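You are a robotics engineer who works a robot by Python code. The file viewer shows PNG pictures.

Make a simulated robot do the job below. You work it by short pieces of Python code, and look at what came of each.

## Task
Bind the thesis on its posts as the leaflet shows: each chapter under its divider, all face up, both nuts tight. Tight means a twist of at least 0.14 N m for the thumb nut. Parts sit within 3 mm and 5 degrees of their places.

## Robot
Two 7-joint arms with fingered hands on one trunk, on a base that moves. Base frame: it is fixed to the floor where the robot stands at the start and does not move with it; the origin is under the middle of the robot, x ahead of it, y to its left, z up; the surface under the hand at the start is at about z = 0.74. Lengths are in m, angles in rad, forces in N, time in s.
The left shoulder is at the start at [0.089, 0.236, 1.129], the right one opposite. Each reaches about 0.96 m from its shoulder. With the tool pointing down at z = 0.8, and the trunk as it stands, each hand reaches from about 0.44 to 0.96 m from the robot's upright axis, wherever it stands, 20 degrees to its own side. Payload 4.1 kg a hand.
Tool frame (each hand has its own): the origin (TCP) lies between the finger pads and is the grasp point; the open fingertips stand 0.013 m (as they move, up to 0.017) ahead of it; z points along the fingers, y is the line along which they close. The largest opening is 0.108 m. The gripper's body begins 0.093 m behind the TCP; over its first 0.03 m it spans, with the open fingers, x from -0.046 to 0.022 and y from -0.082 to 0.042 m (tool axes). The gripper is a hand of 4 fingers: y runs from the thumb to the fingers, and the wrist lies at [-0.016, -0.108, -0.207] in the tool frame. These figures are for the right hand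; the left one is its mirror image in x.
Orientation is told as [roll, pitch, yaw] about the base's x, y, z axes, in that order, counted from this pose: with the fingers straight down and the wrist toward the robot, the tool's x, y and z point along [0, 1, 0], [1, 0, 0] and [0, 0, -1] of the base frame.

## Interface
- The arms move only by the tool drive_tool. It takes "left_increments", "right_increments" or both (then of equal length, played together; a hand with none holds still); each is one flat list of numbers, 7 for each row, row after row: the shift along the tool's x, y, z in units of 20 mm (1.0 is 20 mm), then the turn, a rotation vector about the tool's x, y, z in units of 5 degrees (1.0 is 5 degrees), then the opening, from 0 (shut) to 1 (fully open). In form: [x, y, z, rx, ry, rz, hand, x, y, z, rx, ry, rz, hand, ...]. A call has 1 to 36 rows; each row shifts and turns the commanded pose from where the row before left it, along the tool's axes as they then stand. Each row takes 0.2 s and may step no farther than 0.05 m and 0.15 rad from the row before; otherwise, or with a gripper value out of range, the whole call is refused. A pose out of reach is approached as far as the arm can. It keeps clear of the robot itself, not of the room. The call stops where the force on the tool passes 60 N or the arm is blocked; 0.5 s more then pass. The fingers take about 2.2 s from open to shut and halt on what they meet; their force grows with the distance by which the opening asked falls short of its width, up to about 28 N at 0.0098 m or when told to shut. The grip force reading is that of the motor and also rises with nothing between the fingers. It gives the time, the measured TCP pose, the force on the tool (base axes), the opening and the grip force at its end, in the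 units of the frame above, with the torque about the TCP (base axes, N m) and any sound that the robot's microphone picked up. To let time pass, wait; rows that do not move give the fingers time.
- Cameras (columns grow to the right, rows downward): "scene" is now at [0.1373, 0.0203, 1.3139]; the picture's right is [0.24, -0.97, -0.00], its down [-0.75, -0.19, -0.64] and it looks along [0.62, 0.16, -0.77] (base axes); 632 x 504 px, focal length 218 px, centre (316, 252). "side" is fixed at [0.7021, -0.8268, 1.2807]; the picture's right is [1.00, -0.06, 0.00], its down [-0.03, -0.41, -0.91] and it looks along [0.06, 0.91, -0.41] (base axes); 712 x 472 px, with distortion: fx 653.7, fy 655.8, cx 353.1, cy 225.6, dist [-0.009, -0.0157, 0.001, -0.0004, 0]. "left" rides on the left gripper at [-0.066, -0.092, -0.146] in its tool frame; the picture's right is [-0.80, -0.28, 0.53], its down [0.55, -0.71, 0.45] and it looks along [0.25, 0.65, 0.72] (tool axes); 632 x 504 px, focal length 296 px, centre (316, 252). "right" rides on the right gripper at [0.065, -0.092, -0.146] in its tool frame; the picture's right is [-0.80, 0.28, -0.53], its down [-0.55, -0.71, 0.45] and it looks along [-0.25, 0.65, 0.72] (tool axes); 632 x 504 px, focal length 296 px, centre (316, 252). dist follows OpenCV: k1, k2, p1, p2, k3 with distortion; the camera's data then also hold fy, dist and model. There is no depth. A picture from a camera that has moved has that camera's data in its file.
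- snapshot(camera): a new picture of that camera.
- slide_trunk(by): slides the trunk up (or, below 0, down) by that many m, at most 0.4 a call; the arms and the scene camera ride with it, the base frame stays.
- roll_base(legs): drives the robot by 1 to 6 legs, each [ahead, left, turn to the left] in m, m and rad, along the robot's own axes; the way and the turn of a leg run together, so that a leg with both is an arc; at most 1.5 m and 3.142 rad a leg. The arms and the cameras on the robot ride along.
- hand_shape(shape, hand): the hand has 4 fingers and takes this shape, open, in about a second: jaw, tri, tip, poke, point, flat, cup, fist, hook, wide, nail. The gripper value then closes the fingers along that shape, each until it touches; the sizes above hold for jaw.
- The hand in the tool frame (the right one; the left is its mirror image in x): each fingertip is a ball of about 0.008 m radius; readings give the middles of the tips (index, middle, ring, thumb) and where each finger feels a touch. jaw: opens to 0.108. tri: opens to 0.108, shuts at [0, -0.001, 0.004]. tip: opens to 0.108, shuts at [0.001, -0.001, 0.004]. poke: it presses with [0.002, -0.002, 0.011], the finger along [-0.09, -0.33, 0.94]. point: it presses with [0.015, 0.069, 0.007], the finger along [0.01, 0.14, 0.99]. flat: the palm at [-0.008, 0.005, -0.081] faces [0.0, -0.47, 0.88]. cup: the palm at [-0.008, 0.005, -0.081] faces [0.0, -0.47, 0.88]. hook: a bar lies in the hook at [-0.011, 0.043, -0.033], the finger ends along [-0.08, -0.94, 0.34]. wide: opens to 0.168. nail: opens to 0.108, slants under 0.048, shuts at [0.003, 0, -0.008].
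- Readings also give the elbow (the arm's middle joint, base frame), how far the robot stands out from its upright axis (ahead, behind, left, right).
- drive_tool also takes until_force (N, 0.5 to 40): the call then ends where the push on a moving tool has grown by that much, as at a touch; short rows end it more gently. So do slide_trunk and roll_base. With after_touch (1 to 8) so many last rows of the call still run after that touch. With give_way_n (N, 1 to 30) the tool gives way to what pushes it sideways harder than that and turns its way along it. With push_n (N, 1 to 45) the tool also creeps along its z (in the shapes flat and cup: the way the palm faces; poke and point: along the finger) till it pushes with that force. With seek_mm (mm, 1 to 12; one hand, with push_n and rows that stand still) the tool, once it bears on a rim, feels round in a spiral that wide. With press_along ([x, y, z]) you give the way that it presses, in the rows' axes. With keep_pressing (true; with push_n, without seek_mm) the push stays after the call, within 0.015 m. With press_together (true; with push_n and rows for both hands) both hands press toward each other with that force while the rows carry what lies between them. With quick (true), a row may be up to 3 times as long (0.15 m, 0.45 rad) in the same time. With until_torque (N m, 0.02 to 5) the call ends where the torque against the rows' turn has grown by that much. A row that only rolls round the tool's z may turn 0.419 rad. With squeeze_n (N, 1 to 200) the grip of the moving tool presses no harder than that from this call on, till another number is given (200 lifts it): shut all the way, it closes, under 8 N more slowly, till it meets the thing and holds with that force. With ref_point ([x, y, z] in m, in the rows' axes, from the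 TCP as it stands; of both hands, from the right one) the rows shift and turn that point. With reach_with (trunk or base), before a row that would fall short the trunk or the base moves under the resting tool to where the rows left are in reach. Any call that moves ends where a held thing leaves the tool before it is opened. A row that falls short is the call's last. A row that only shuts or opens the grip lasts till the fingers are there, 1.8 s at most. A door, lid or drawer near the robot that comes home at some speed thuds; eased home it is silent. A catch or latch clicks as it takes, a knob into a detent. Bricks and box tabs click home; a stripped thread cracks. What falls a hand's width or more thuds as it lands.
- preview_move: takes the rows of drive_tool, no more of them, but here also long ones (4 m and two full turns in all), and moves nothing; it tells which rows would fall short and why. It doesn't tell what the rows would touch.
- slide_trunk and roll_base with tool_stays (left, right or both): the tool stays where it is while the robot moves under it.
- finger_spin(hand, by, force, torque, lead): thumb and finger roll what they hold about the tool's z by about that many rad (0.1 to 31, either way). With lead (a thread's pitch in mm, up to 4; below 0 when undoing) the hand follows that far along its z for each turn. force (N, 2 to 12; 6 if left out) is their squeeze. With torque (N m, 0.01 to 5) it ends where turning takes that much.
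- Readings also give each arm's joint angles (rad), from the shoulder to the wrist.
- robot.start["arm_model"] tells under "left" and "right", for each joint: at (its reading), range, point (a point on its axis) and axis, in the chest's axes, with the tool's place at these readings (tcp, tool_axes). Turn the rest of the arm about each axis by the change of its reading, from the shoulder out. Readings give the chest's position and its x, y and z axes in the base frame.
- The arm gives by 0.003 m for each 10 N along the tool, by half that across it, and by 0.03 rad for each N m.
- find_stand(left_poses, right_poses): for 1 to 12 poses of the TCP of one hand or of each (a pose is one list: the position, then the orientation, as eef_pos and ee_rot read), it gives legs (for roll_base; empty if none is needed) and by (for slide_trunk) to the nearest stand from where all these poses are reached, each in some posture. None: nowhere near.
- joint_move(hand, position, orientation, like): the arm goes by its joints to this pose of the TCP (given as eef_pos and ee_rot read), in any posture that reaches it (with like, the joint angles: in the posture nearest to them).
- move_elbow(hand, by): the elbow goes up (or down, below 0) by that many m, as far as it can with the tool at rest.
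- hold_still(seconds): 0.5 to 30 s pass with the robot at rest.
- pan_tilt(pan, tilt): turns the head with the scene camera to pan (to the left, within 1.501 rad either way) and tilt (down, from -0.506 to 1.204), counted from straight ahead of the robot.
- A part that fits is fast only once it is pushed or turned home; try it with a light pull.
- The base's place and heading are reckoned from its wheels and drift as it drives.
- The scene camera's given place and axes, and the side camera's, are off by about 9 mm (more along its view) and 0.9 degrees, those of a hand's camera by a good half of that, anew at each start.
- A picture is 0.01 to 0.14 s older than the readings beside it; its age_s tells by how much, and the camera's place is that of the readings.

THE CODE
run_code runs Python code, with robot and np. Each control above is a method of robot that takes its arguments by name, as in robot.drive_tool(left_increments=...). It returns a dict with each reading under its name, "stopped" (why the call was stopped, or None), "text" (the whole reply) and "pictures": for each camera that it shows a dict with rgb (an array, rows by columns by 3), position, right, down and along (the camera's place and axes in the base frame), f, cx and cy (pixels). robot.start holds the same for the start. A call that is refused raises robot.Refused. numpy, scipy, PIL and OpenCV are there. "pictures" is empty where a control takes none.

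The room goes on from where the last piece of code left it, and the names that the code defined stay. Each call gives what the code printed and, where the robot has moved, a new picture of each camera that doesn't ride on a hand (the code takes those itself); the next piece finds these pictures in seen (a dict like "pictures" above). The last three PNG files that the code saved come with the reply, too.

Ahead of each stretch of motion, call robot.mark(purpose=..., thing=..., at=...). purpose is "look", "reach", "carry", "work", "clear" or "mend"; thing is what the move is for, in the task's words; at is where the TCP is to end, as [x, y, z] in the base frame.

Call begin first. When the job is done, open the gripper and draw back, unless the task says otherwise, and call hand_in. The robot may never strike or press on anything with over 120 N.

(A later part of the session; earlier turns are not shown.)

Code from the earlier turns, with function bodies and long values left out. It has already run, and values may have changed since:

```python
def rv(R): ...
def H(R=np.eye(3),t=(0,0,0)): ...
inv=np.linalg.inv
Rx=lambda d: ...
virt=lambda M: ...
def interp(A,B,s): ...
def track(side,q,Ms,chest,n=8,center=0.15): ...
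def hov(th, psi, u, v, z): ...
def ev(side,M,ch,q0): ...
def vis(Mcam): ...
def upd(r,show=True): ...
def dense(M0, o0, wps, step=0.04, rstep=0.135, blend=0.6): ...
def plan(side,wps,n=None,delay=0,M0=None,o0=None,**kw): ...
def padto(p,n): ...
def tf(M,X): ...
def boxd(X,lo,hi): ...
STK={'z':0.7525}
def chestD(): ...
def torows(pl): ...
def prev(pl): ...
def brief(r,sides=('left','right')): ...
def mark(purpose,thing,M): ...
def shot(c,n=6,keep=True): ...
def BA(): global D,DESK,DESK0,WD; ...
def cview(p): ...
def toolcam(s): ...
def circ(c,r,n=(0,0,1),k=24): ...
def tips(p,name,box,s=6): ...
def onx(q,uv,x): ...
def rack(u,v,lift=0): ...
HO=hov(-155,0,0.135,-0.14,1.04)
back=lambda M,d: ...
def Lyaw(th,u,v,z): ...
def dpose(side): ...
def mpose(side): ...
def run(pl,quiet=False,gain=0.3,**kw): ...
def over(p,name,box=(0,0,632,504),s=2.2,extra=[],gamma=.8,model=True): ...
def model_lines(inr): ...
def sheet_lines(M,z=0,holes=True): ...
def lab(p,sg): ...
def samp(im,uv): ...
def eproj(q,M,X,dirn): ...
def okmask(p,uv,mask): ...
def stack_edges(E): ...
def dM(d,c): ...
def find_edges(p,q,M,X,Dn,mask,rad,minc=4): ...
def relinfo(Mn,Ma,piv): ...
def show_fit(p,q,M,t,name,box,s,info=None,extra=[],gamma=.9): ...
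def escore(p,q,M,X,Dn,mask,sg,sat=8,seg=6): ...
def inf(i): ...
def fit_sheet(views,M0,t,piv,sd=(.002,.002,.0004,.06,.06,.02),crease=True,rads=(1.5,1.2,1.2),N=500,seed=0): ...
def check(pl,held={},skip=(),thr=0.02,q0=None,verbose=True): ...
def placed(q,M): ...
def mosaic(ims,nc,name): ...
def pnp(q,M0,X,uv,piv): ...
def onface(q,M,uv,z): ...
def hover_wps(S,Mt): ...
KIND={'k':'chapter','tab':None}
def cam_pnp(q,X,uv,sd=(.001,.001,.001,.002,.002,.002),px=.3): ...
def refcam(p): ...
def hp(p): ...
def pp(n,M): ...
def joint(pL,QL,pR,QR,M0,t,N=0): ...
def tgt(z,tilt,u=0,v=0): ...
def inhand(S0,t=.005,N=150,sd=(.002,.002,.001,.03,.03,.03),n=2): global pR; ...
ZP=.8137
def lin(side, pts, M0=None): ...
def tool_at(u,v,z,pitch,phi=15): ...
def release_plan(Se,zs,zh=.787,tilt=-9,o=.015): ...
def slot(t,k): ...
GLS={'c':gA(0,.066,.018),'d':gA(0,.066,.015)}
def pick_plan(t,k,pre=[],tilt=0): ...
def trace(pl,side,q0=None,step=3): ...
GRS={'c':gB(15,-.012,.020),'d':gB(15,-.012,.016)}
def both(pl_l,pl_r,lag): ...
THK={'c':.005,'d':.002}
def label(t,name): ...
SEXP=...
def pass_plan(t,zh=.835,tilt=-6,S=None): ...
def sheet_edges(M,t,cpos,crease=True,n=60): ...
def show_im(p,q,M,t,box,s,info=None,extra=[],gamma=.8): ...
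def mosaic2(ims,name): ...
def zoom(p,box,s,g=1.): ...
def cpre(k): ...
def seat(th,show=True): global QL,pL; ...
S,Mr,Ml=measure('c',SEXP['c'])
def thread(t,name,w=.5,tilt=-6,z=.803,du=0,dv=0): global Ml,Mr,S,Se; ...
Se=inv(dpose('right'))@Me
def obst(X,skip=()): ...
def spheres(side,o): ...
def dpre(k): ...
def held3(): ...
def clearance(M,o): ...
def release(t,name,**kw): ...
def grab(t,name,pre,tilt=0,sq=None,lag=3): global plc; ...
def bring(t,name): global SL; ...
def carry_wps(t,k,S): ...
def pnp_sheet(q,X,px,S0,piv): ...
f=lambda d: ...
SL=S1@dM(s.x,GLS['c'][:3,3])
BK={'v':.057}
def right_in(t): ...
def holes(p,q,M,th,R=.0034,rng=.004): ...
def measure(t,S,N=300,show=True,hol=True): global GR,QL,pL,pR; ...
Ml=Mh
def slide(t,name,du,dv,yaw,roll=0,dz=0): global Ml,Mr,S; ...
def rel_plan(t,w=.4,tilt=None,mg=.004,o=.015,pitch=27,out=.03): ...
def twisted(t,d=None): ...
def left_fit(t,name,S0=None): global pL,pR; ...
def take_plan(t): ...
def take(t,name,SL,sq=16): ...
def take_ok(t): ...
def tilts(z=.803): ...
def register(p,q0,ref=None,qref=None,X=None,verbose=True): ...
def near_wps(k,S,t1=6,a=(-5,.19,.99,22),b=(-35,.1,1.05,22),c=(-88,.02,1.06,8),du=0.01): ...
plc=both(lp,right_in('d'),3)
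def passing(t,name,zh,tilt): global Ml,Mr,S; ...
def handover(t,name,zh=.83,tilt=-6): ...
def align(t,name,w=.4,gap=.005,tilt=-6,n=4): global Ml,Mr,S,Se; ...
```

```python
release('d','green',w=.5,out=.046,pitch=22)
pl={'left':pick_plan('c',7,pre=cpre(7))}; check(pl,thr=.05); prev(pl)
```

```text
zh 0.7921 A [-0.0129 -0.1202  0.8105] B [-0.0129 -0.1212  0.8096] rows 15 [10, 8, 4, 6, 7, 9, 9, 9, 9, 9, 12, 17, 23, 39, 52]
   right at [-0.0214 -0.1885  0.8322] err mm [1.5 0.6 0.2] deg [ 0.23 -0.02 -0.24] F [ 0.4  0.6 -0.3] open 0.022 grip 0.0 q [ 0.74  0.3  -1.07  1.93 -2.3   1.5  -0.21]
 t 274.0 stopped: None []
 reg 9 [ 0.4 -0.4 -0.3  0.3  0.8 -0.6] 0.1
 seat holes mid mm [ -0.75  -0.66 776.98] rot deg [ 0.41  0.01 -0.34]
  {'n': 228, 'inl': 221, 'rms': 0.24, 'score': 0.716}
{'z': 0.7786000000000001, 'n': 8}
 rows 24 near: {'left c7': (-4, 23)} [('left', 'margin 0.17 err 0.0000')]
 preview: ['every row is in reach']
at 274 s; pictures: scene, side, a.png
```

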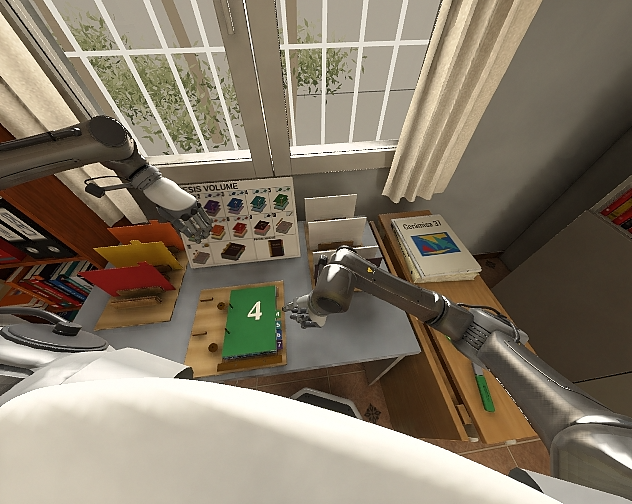

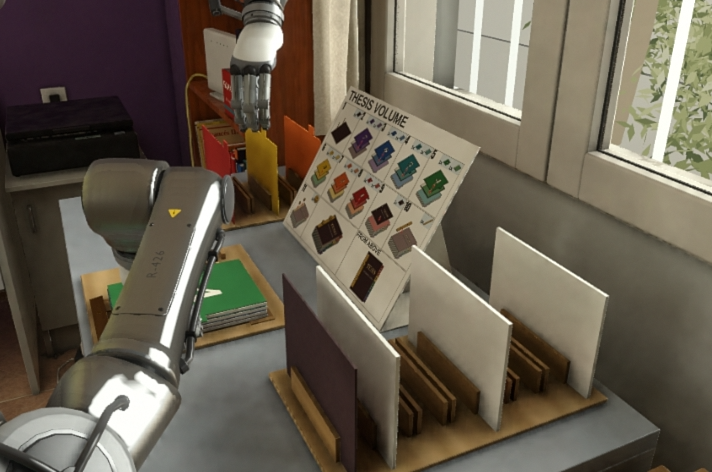

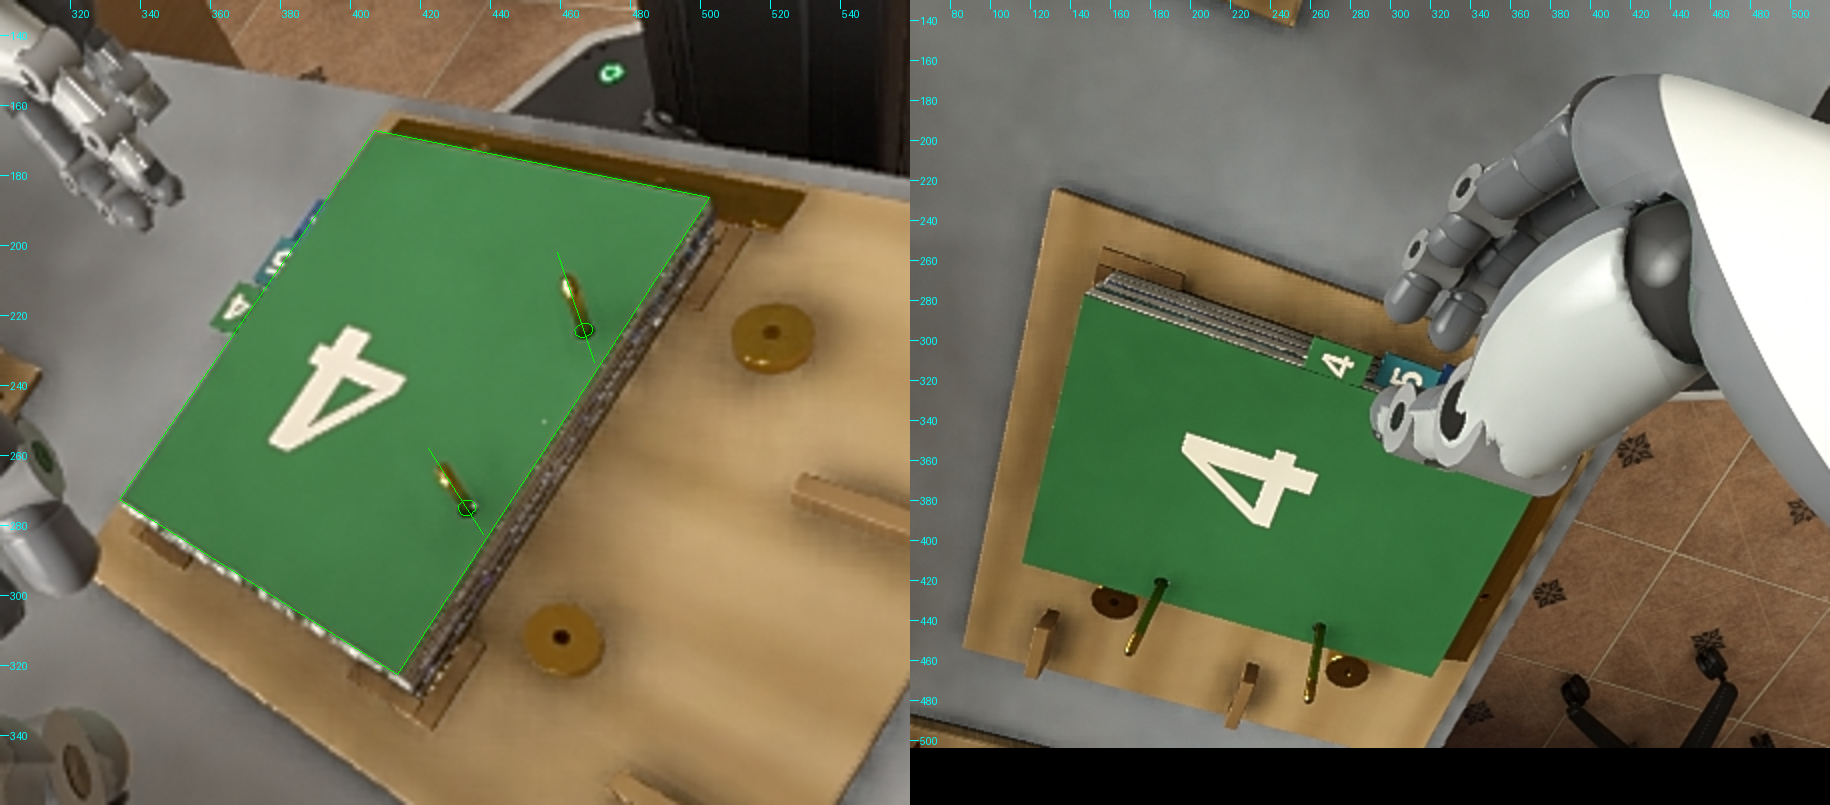

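```python
def twisted(t,d=None):
    d=d if d is not None else ((-2.2,-6.7,-2.2) if t=='d' else (-1,-5.5,-10)); G=GLS[t]; return inv(G)@dM(np.r_[0,0,0,np.radians(d)],G[:3,3])
def carry_wps(t,k,S):
    G=GLS[t]; u,v=slot(t,k)
    if t=='c': return [(rack(u,v,.05)@G,0,2.),(rack(u,v,.19)@G,0),(Lyaw(-60,0.11+0.22*(u-.085),-.36-.09*max(u-.25,0)/.4-.01*(u>.3),1.08),0),(Lyaw(-125,.11,-.17,1.065),0),(HO@inv(S),0)]
    return [(rack(u,v,.05)@G,0,2.),(rack(u,v,.19)@G,0),(Lyaw(-60,0.125+0.15*(u-.1),.2,1.085),0),(Lyaw(-110,.12,.05,1.06),0),(HO@inv(S),0)]
grab('c','yellow',cpre(7),tilt=0,sq=22)
for d in ((1,-9,-20),(-2,-7,-2)): check(plc,held={'left':inv(twisted('c',d))},skip=('c7','rackC','desk'),thr=.04)
```

```text
rows 24 near: {'left c7': (-4, 23)} [('left', 'margin 0.17 err 0.0000')]
 preview: ['every row is in reach']
   left at [ 0.4063 -0.4355  0.8766] err mm [-1.2 -1.   0.8] deg [-0.12 -0.17 -0.36] F [ 1.5 -0.5 -0.2] open 0.0 grip 21.9 q [ 1.18  0.26 -1.07  0.87  0.52 -1.23  1.29]
 t 280.8 stopped: None ['left_touch: [[-0.0079, 0.002, 0.0038], [0.0103, 0.0017, 0.0047], [0.0266, 0.0019, 0.0004], [-0.0012, -0.0026, 0.003]]']
 rows 33 near: {'left sheet desk': (-14, 0), 'left sheet rackC': (-37, 1), 'left sheet c4': (22, 19), 'left sheet right': (17, 30)} [('left', 'margin 0.32 err 0.0000'), ('right', 'margin 0.42 err 0.0000')]
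 preview: ['every row is in reach']
 rows 33 near: {'left sheet c4': (7, 16), 'left sheet c1': (39, 19), 'left sheet right': (29, 31)} [('left', 'margin 0.32 err 0.0000'), ('right', 'margin 0.42 err 0.0000')]
 rows 33 near: {'left sheet leaflet': (35, 9), 'left sheet right': (7, 30)} [('left', 'margin 0.32 err 0.0000'), ('right', 'margin 0.42 err 0.0000')]
at 281 s; pictures: scene, side, a.png
```

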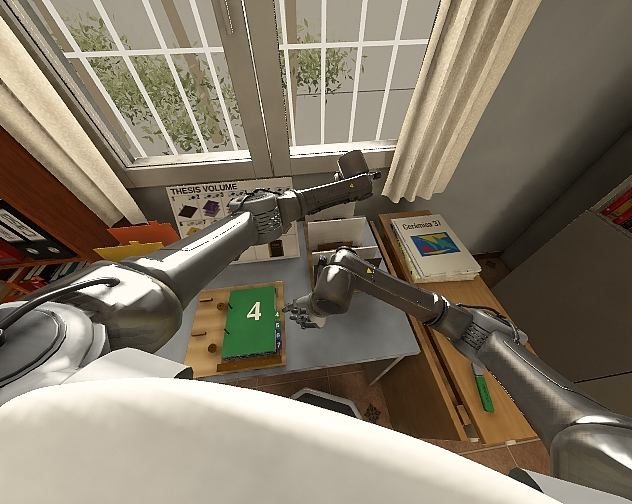

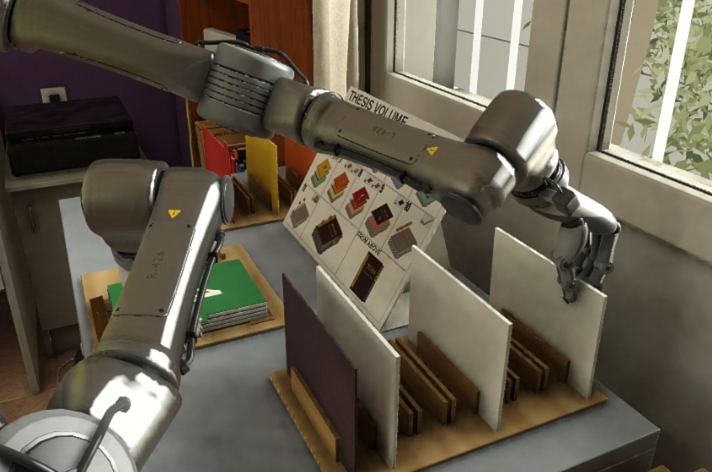

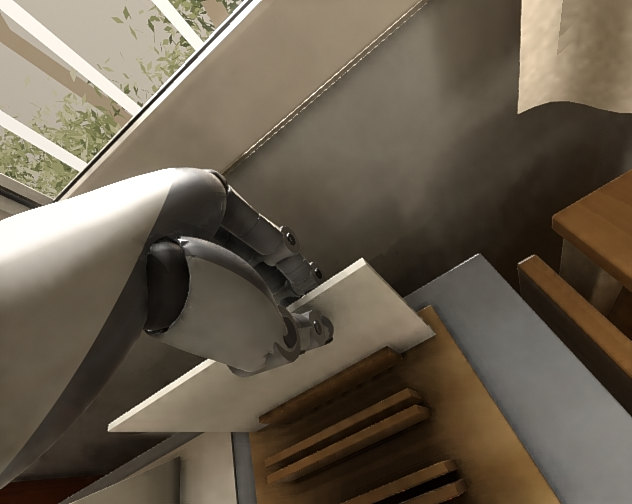

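```python
def carry_wps(t,k,S):
    G=GLS[t]; u,v=slot(t,k); e=.025 if u>.3 else 0
    if t=='c': return [(rack(u,v,.05)@G,0,2.),(rack(u,v,.19+e/2)@G,0),(Lyaw(-60,0.11+0.22*(u-.085),-.36-.09*max(u-.25,0)/.4-.01*(u>.3),1.08+e),0),(Lyaw(-125,.11,-.17,1.065+e*.8),0),(HO@inv(S),0)]
    return [(rack(u,v,.05)@G,0,2.),(rack(u,v,.19)@G,0),(Lyaw(-60,0.125+0.15*(u-.1),.2,1.085),0),(Lyaw(-110,.12,.05,1.06),0),(HO@inv(S),0)]
def right_in(t):
    A=dpose('right'); B=back(HO@GRS[t],BK['v'] if t=='d' else .053)
    m1=interp(A,B,.3); m1[:3,3]=[-.03,-.22,.93]
    m2=interp(A,B,.85); m2[:3,3]=B[:3,3]+[-.075,-.075,.015]
    return plan('right',[(m1,.024),(m2,.028),(B,.028)])
S0=twisted('c'); plc=both(plan('left',carry_wps('c',7,S0)),right_in('c'),3); ok=True
for d in ((1,-9,-20),(-2,-7,-2)):
    low,_=check(plc,held={'left':inv(twisted('c',d))},skip=('c7','rackC','desk'),thr=.04); ok&=min(v[0] for k,v in low.items() if k[0]=='left sheet')>.004
if ok and 'every row is in reach' in prev(plc): bring('c','yellow')
```

```text
rows 33 near: {'left sheet c4': (27, 18), 'left sheet right': (34, 31)} [('left', 'margin 0.33 err 0.0000'), ('right', 'margin 0.42 err 0.0000')]
 rows 33 near: {'left sheet leaflet': (35, 9), 'left sheet right': (10, 31)} [('left', 'margin 0.33 err 0.0000'), ('right', 'margin 0.42 err 0.0000')]
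 preview: ['every row is in reach']
   left at [ 0.1121 -0.0899  1.0208] err mm [ 0.8 -0.7  1.3] deg [ 0.13 -0.01 -0.  ] F [ 0.4 -1.  -1.7] open 0.0003 grip 21.6 q [ 0.62  1.2  -0.28  2.12  2.17 -1.74 -1.4 ]
   right at [ 0.1453 -0.1616  1.0696] err mm [-0.6  1.7 -1.6] deg [-0.25  0.01  0.19] F [ 0.1  0.1 -0.5] open 0.0248 grip 0.0 q [ 1.48  0.31 -1.04  1.51 -1.88  1.13 -2.39]
 t 288.7 stopped: None ['left_touch: [[-0.0102, 0.0032, 0.0041], [0.0088, 0.0019, 0.0036], [0.0259, -0.0007, -0.001], [0.0005, -0.0029, 0.0027]]']
 left in hand pivot shift mm [-2.3  1.4 -1.5] rot deg [-2.24 -6.82 -6.58] {'n': 227, 'inl': 218, 'rms': 0.23, 'score': 0.691}
at 289 s; pictures: scene, side, a.png, b.png
```

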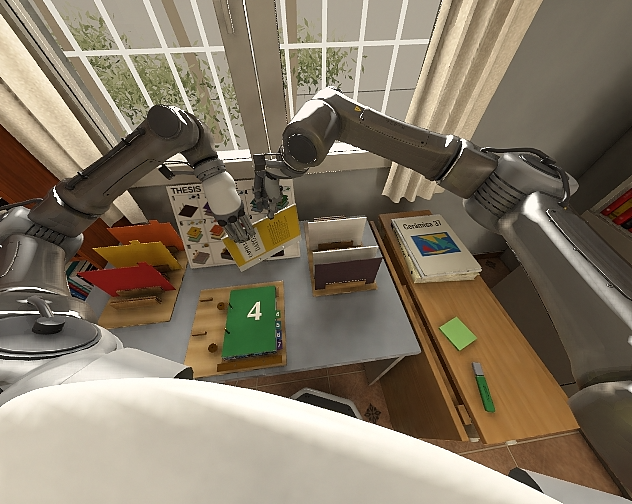

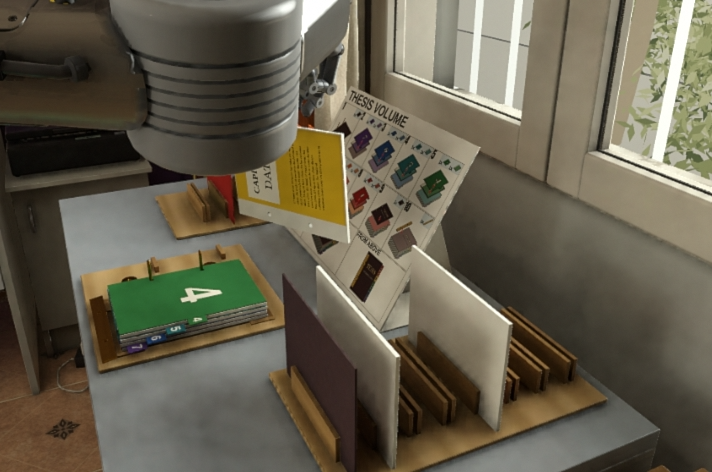

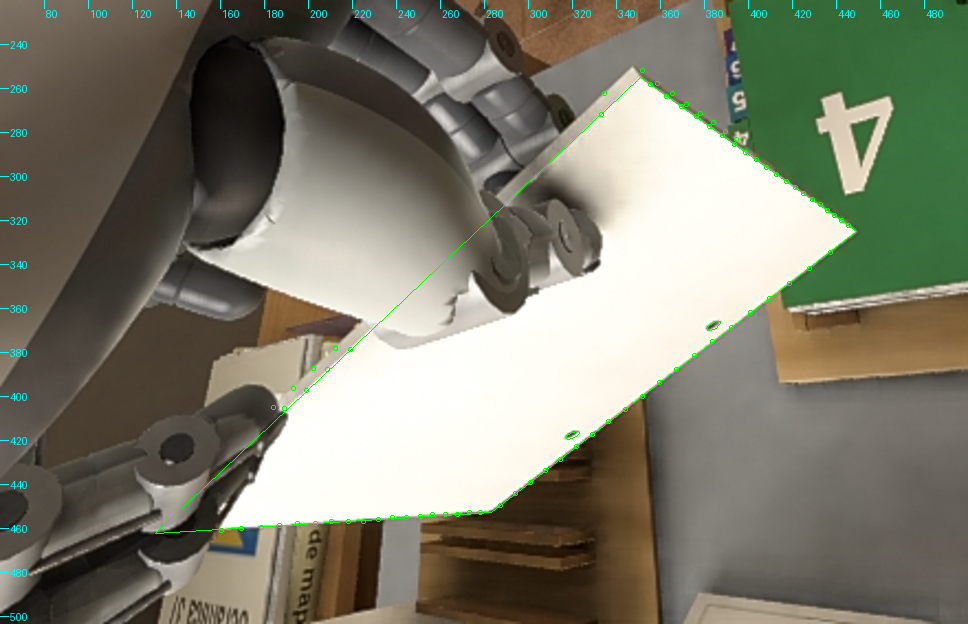

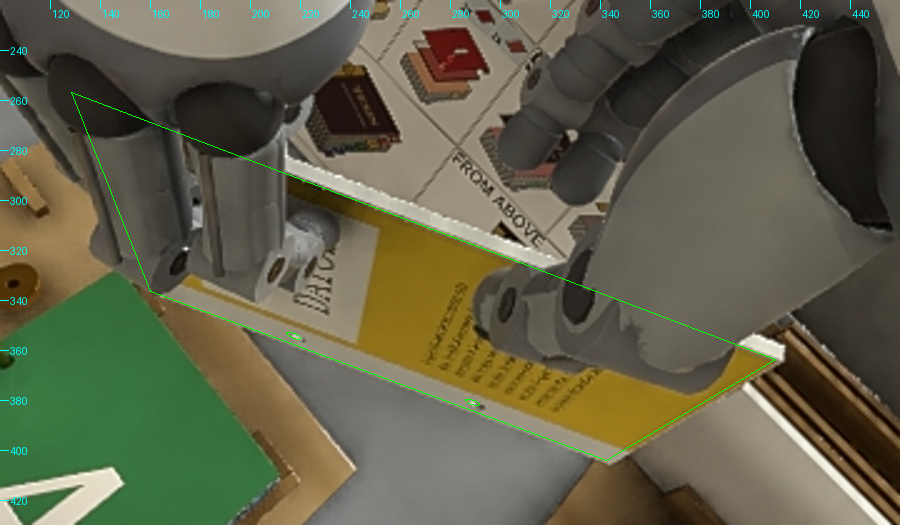

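```python
SEXP['c']=inv(GRS['c'])@dM(np.r_[.0008,.004,.001,np.radians([-11.5,0,-.8])],GRS['c'][:3,3])
handover('c','yellow',zh=.834,tilt=-9)
```

```text
rows 6 near: {'hands ': (23, 5), 'left sheet right': (1, 5)} [('right', 'margin 0.60 err 0.0000')]
 preview: ['every row is in reach']
   right at [ 0.1433 -0.1529  1.0245] err mm [-0.7 -0.9  1. ] deg [ 0.18 -0.08 -0.02] F [ 0.2  1.1 -0.3] open 0.002 grip 16.1 q [ 1.45  0.28 -1.11  1.52 -1.98  1.08 -2.37]
 t 291.5 stopped: None ['left_touch: [[-0.0099, 0.0035, 0.0046], [0.013, 0.0005, 0.0036], [0.0258, -0.0004, -0.0012], [0.0005, -0.0035, 0.0027]]', 'right_touch: [[0.0093, 0.0035, 0.0042], [-0.0108, 0.0038, 0.0026], -, [0.0006, -0.0014, 0.0036]]']
 held True
 rows 29 near: {'right sheet left': (7, 2)} [('left', 'margin 0.27 err 0.0000'), ('right', 'margin 0.62 err 0.0000')]
 preview: ['every row is in reach']
   left at [0.1486 0.0443 0.9989] err mm [-1.4 -0.7 -1.1] deg [-0.05  0.16 -0.05] F [-0.   0.5  0.4] open 0.0215 grip 0.1 q [ 0.2   1.52 -0.09  2.    2.18 -1.44 -1.19]
   right at [-0.0137 -0.1179  0.8485] err mm [-0.9  0.7 -2.5] deg [-0.17  0.07  0.3 ] F [-0.3  0.1  0.3] open 0.0007 grip 16.1 q [ 0.46  0.28 -0.99  1.76 -2.04  0.92 -0.69]
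 t 298.8 stopped: None ['right_touch: [[0.009, 0.003, 0.0047], [-0.0087, 0.0035, 0.0037], -, [0.0015, -0.0029, 0.002]]']
 in hand pivot shift mm [-0.6  3.9  1.5] rot deg [-8.36  2.11 -2.24] {'n': 460, 'inl': 442, 'rms': 0.27, 'score': 0.753}
 reg 11 [ 0.2  0.4 -0.5  0.   1.2  1. ] 0.11
 right holes mid mm [  0.84   0.26 838.11] rot deg [-5.95  2.19 -1.21]
 left holes mid mm [  1.34   3.33 838.05] rot deg [-6.18  2.37 -1.17]
  {'n': 423, 'inl': 317, 'rms': 0.42, 'score': 0.733}
 holes near [-37.75   4.32 839.41] far [ 42.01   2.47 836.33] mid [  2.13   3.39 837.87] yaw -1.33
{-6: (np.float64(-3.0), np.float64(-5.4)), -7: (np.float64(-0.4), np.float64(-3.0)), -8: (np.float64(2.2), np.float64(-0.4)), -9: (np.float64(4.8), np.float64(2.2)), -10: (np.float64(6.9), np.float64(4.8)), -11: (np.float64(9.2), np.float64(7.4)), -12: (np.float64(11.5), np.float64(9.9))}
at 299 s; pictures: scene, side, a.png
```

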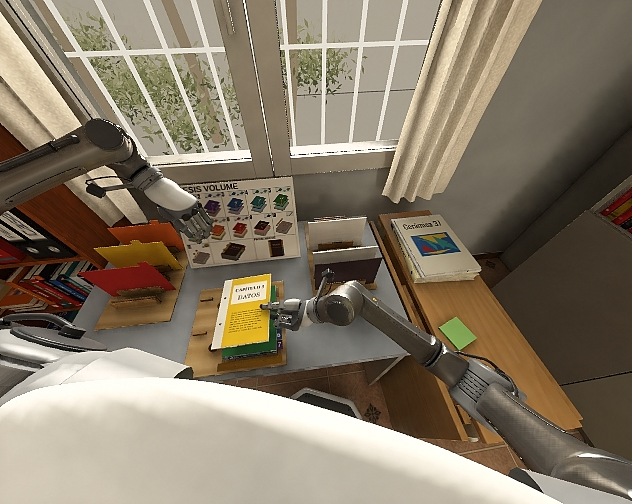

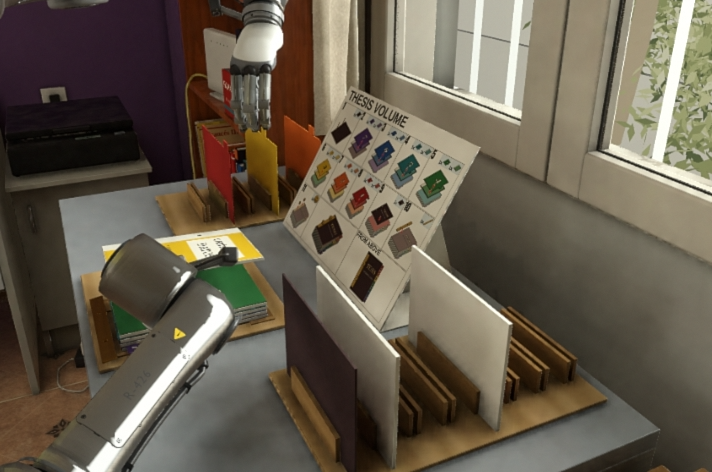

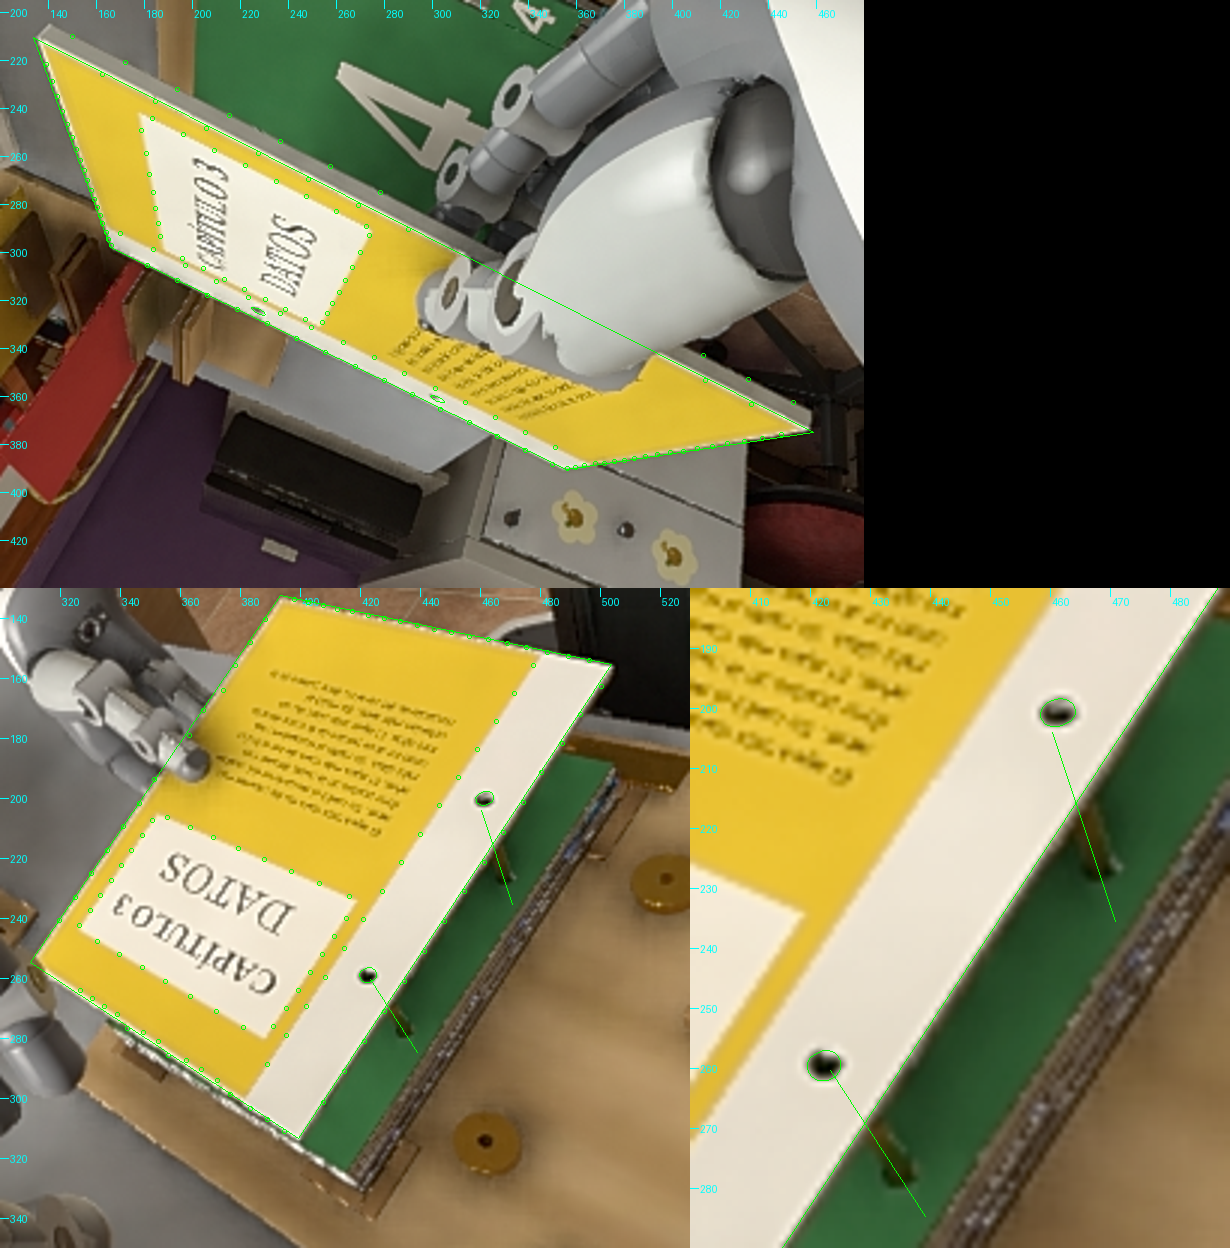

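```python
align('c','yellow',w=.35,tilt=-9)
```

```text
right at [-0.0108 -0.1194  0.8395] err mm [1.6 0.8 0.3] deg [ 0.06 -0.1   0.12] F [ 0.8 -0.2  0.2] open 0.0007 grip 15.9 q [ 0.48  0.28 -1.01  1.74 -2.07  0.93 -0.71]
 t 300.5 stopped: None ['right_touch: [[0.0095, 0.0029, 0.005], [-0.0094, 0.0035, 0.0038], -, [0.0011, -0.003, 0.0018]]']
 in hand pivot shift mm [-0.5  3.8  1.6] rot deg [-8.74  1.77 -2.3 ] {'n': 460, 'inl': 454, 'rms': 0.25, 'score': 0.757}
 reg 11 [ 0.3  0.4 -0.4  0.1  1.2  0.9] 0.13
 right holes mid mm [ -0.22  -1.95 821.9 ] rot deg [-9.22 -0.43 -0.1 ]
 left holes mid mm [  0.53   0.87 821.25] rot deg [-9.43 -0.28 -0.09]
  {'n': 425, 'inl': 398, 'rms': 0.35, 'score': 0.738}
 holes near [-38.4    1.29 821.04] far [ 41.43   1.01 821.57] mid [  1.52   1.15 821.3 ] yaw -0.20
at 300 s; pictures: scene, side, a.png
```

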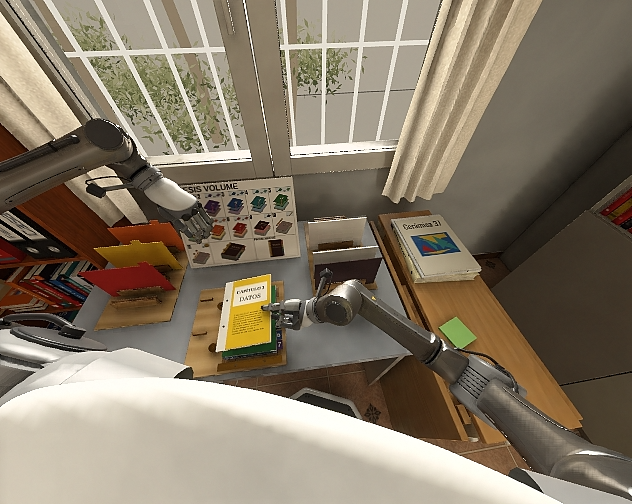

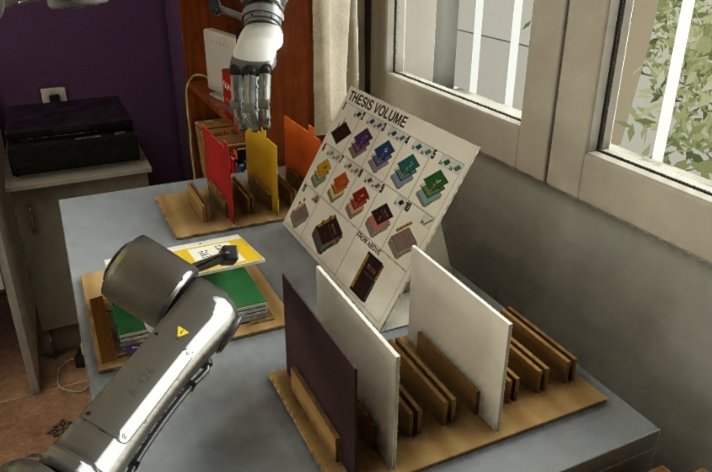

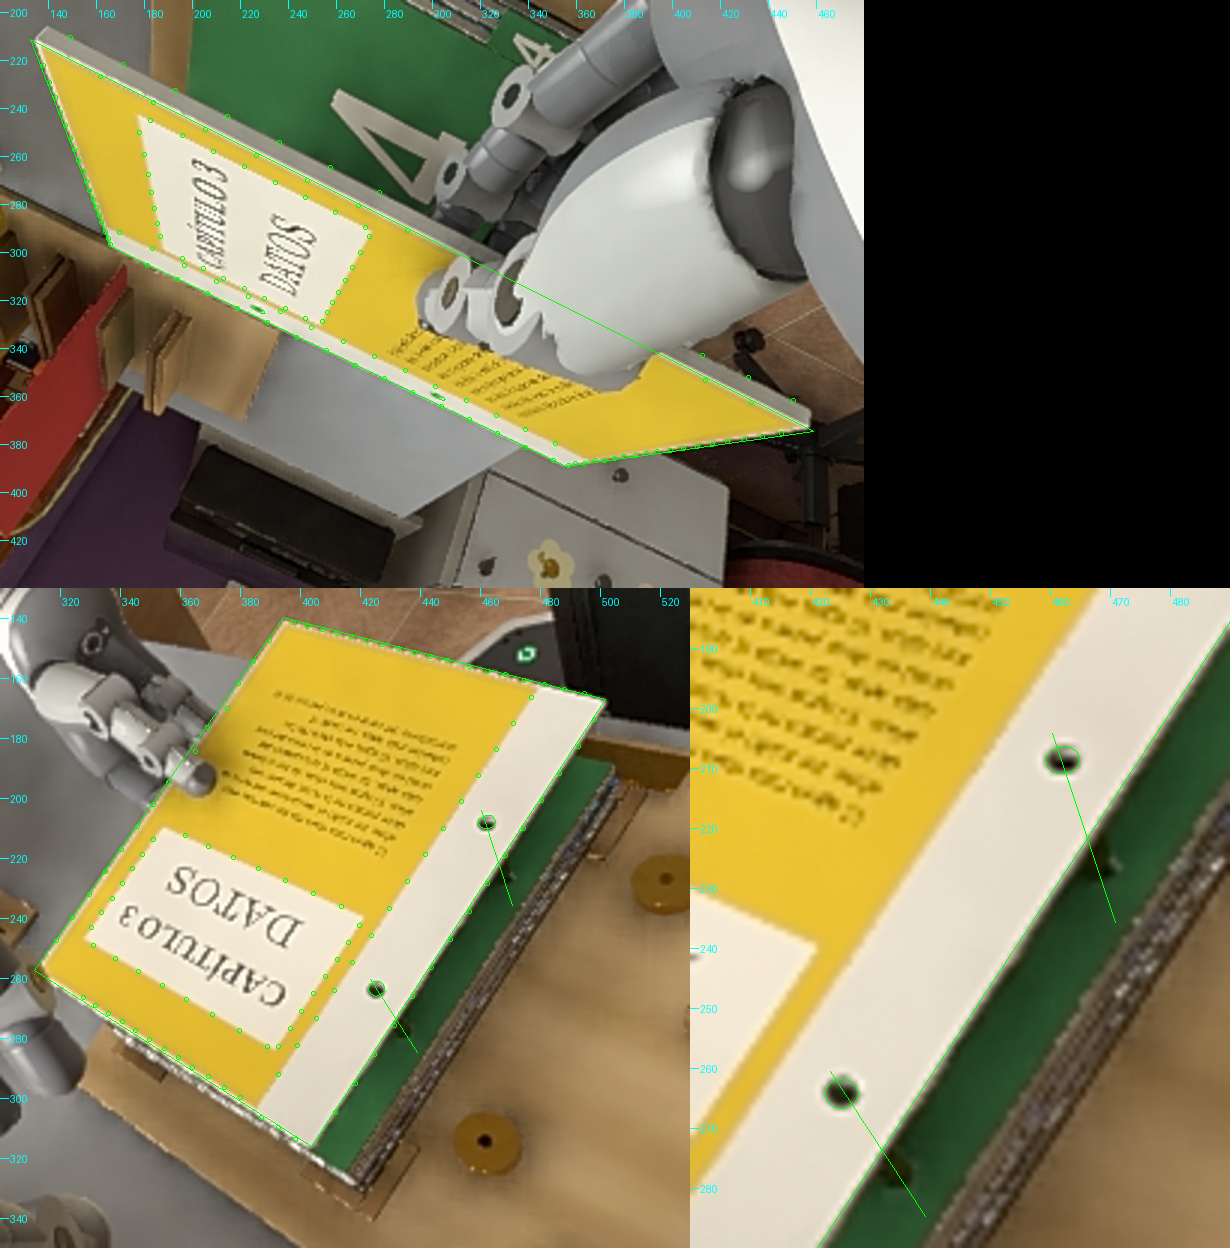

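```python
thread('c','yellow',w=.3,z=.804,tilt=-9,du=.0002,dv=.0001)
```

```text
right at [-0.0124 -0.1196  0.8223] err mm [0.4 0.8 1.1] deg [-0.28  0.18  0.01] F [ 0.  -2.4 -0.5] open 0.0008 grip 16.3 q [ 0.46  0.28 -1.02  1.7  -2.05  0.9  -0.75]
 t 302.6 stopped: None ['right_touch: [[0.0104, 0.0029, 0.0056], [-0.0091, 0.0028, 0.0038], -, [0.0011, -0.0028, 0.002]]']
 in hand pivot shift mm [-0.5  3.5  1.7] rot deg [-6.46  1.44 -2.37] {'n': 460, 'inl': 438, 'rms': 0.27, 'score': 0.754}
 reg 12 [ 0.3  0.3 -0.3 -0.3  1.   1. ] 0.16
 right holes mid mm [ -1.26  -2.63 808.37] rot deg [-6.86 -0.19 -0.13]
 left holes mid mm [ -0.35   0.65 807.84] rot deg [-7.08  0.01 -0.05]
  {'n': 434, 'inl': 367, 'rms': 0.4, 'score': 0.734}
at 303 s; pictures: scene, side, a.png
```

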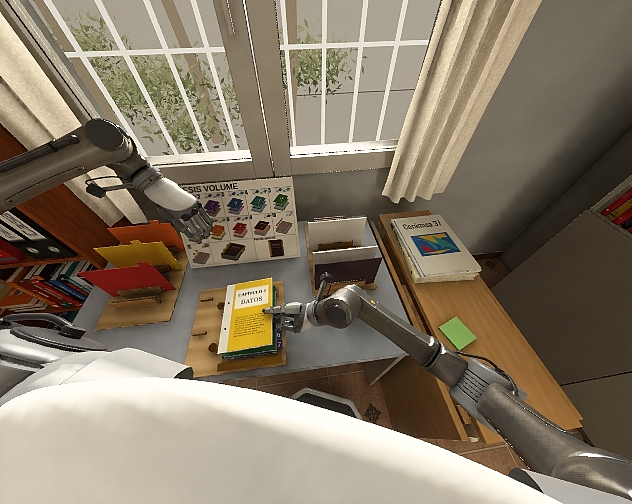

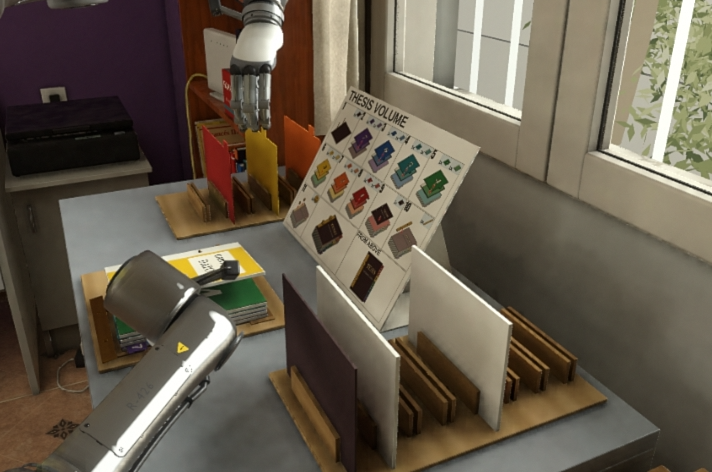

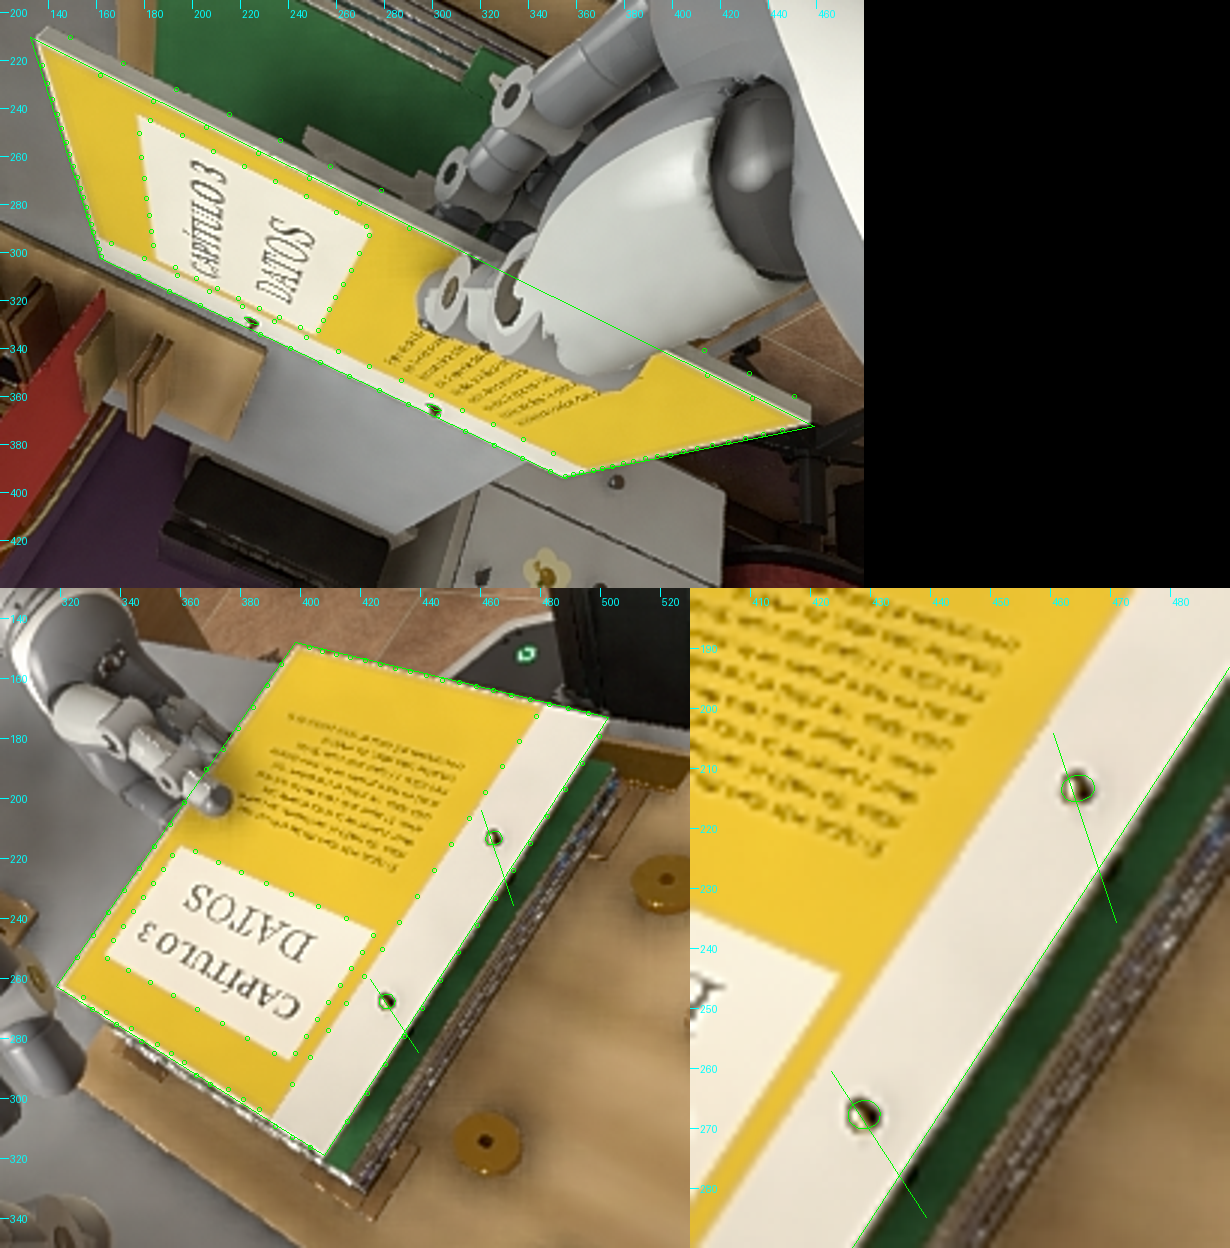

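```python
def rel_plan(t,w=.4,tilt=None,mg=.004,o=.015,pitch=27,out=.03,dv=.0002):
    th=THK[t] if KIND.get('thk') is None else KIND['thk']; zs=STK['z']
    Me=interp(Ml,Mr,w); Me[:2,3]*=.4; Se=inv(dpose('right'))@Me; z0=Me[2,3]
    tilt=(-9 if t=='d' else -8) if tilt is None else tilt
    A=None
    for zh in np.arange(zs+th/2+.005,z0+.0005,.0005):
        A_=tgt(zh,tilt,0,dv)@inv(Se)
        if clearance(A_,0.003)[0]>mg+.001 and clearance(A_,o)[0]>mg and A_[2,3]>zs+.032: A=A_; break
    if A is None: A=H(t=(0,dv,0))@dpose('right'); zh=z0
    u,v=A[:2,3]; B=H(t=(u,v-.001,zs+.033))@H(Rx(-pitch)@A[:3,:3])
    while clearance(B,o)[0]<mg+.003: B[2,3]+=.0005
    m=interp(A,B,.55); m[2,3]=A[2,3]*.62+B[2,3]*.38
    C=H(t=(0,-out,.002))@B; E=H(t=(-.01,-.06,.04))@B; E[2,3]=max(.832,B[2,3]+.02); E[1,3]=min(E[1,3],C[1,3]-.022)
    n=int(np.ceil(max(np.linalg.norm(A[:3,3]-dpose('right')[:3,3])/.004,abs(zh-z0)/.004)))
    rp=lin('right',([(A,0,n)] if n else [])+[(A,o,1),(m,o,3),(B,o,3),(C,o,int(round(out/.011))),(interp(C,E,.55),.022,1),(E,.022,1)])
    print(' zh',round(zh,4),'A',A[:3,3].round(4),'B',B[:3,3].round(4),'rows',len(rp),[ (round(clearance(M,oo)[0]*1000)) for M,oo in rp])
    return rp
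release('c','yellow',w=0,tilt=-9.5,dv=-.0006,mg=.003)
```

```text
zh 0.8016 A [-0.0126 -0.1206  0.8201] B [-0.0126 -0.1216  0.8116] rows 14 [6, 6, 3, 6, 9, 10, 10, 9, 8, 8, 10, 12, 28, 44]
   right at [-0.0211 -0.1812  0.8332] err mm [1.5 0.4 1.2] deg [-0.    0.16  0.12] F [ 0.1 -1.   0.1] open 0.0213 grip 0.0 q [ 0.69  0.31 -1.04  1.94 -2.33  1.44 -0.38]
 t 306.9 stopped: None []
 reg 10 [ 0.5 -0.9  0.8  0.7 -0.5 -1.4] 0.13
 seat holes mid mm [ -0.65   0.48 780.99] rot deg [-0.2   0.23 -0.21]
  {'n': 437, 'inl': 340, 'rms': 0.41, 'score': 0.742}
{'z': 0.7836000000000001, 'n': 9}
at 307 s; pictures: scene, side, a.png
```

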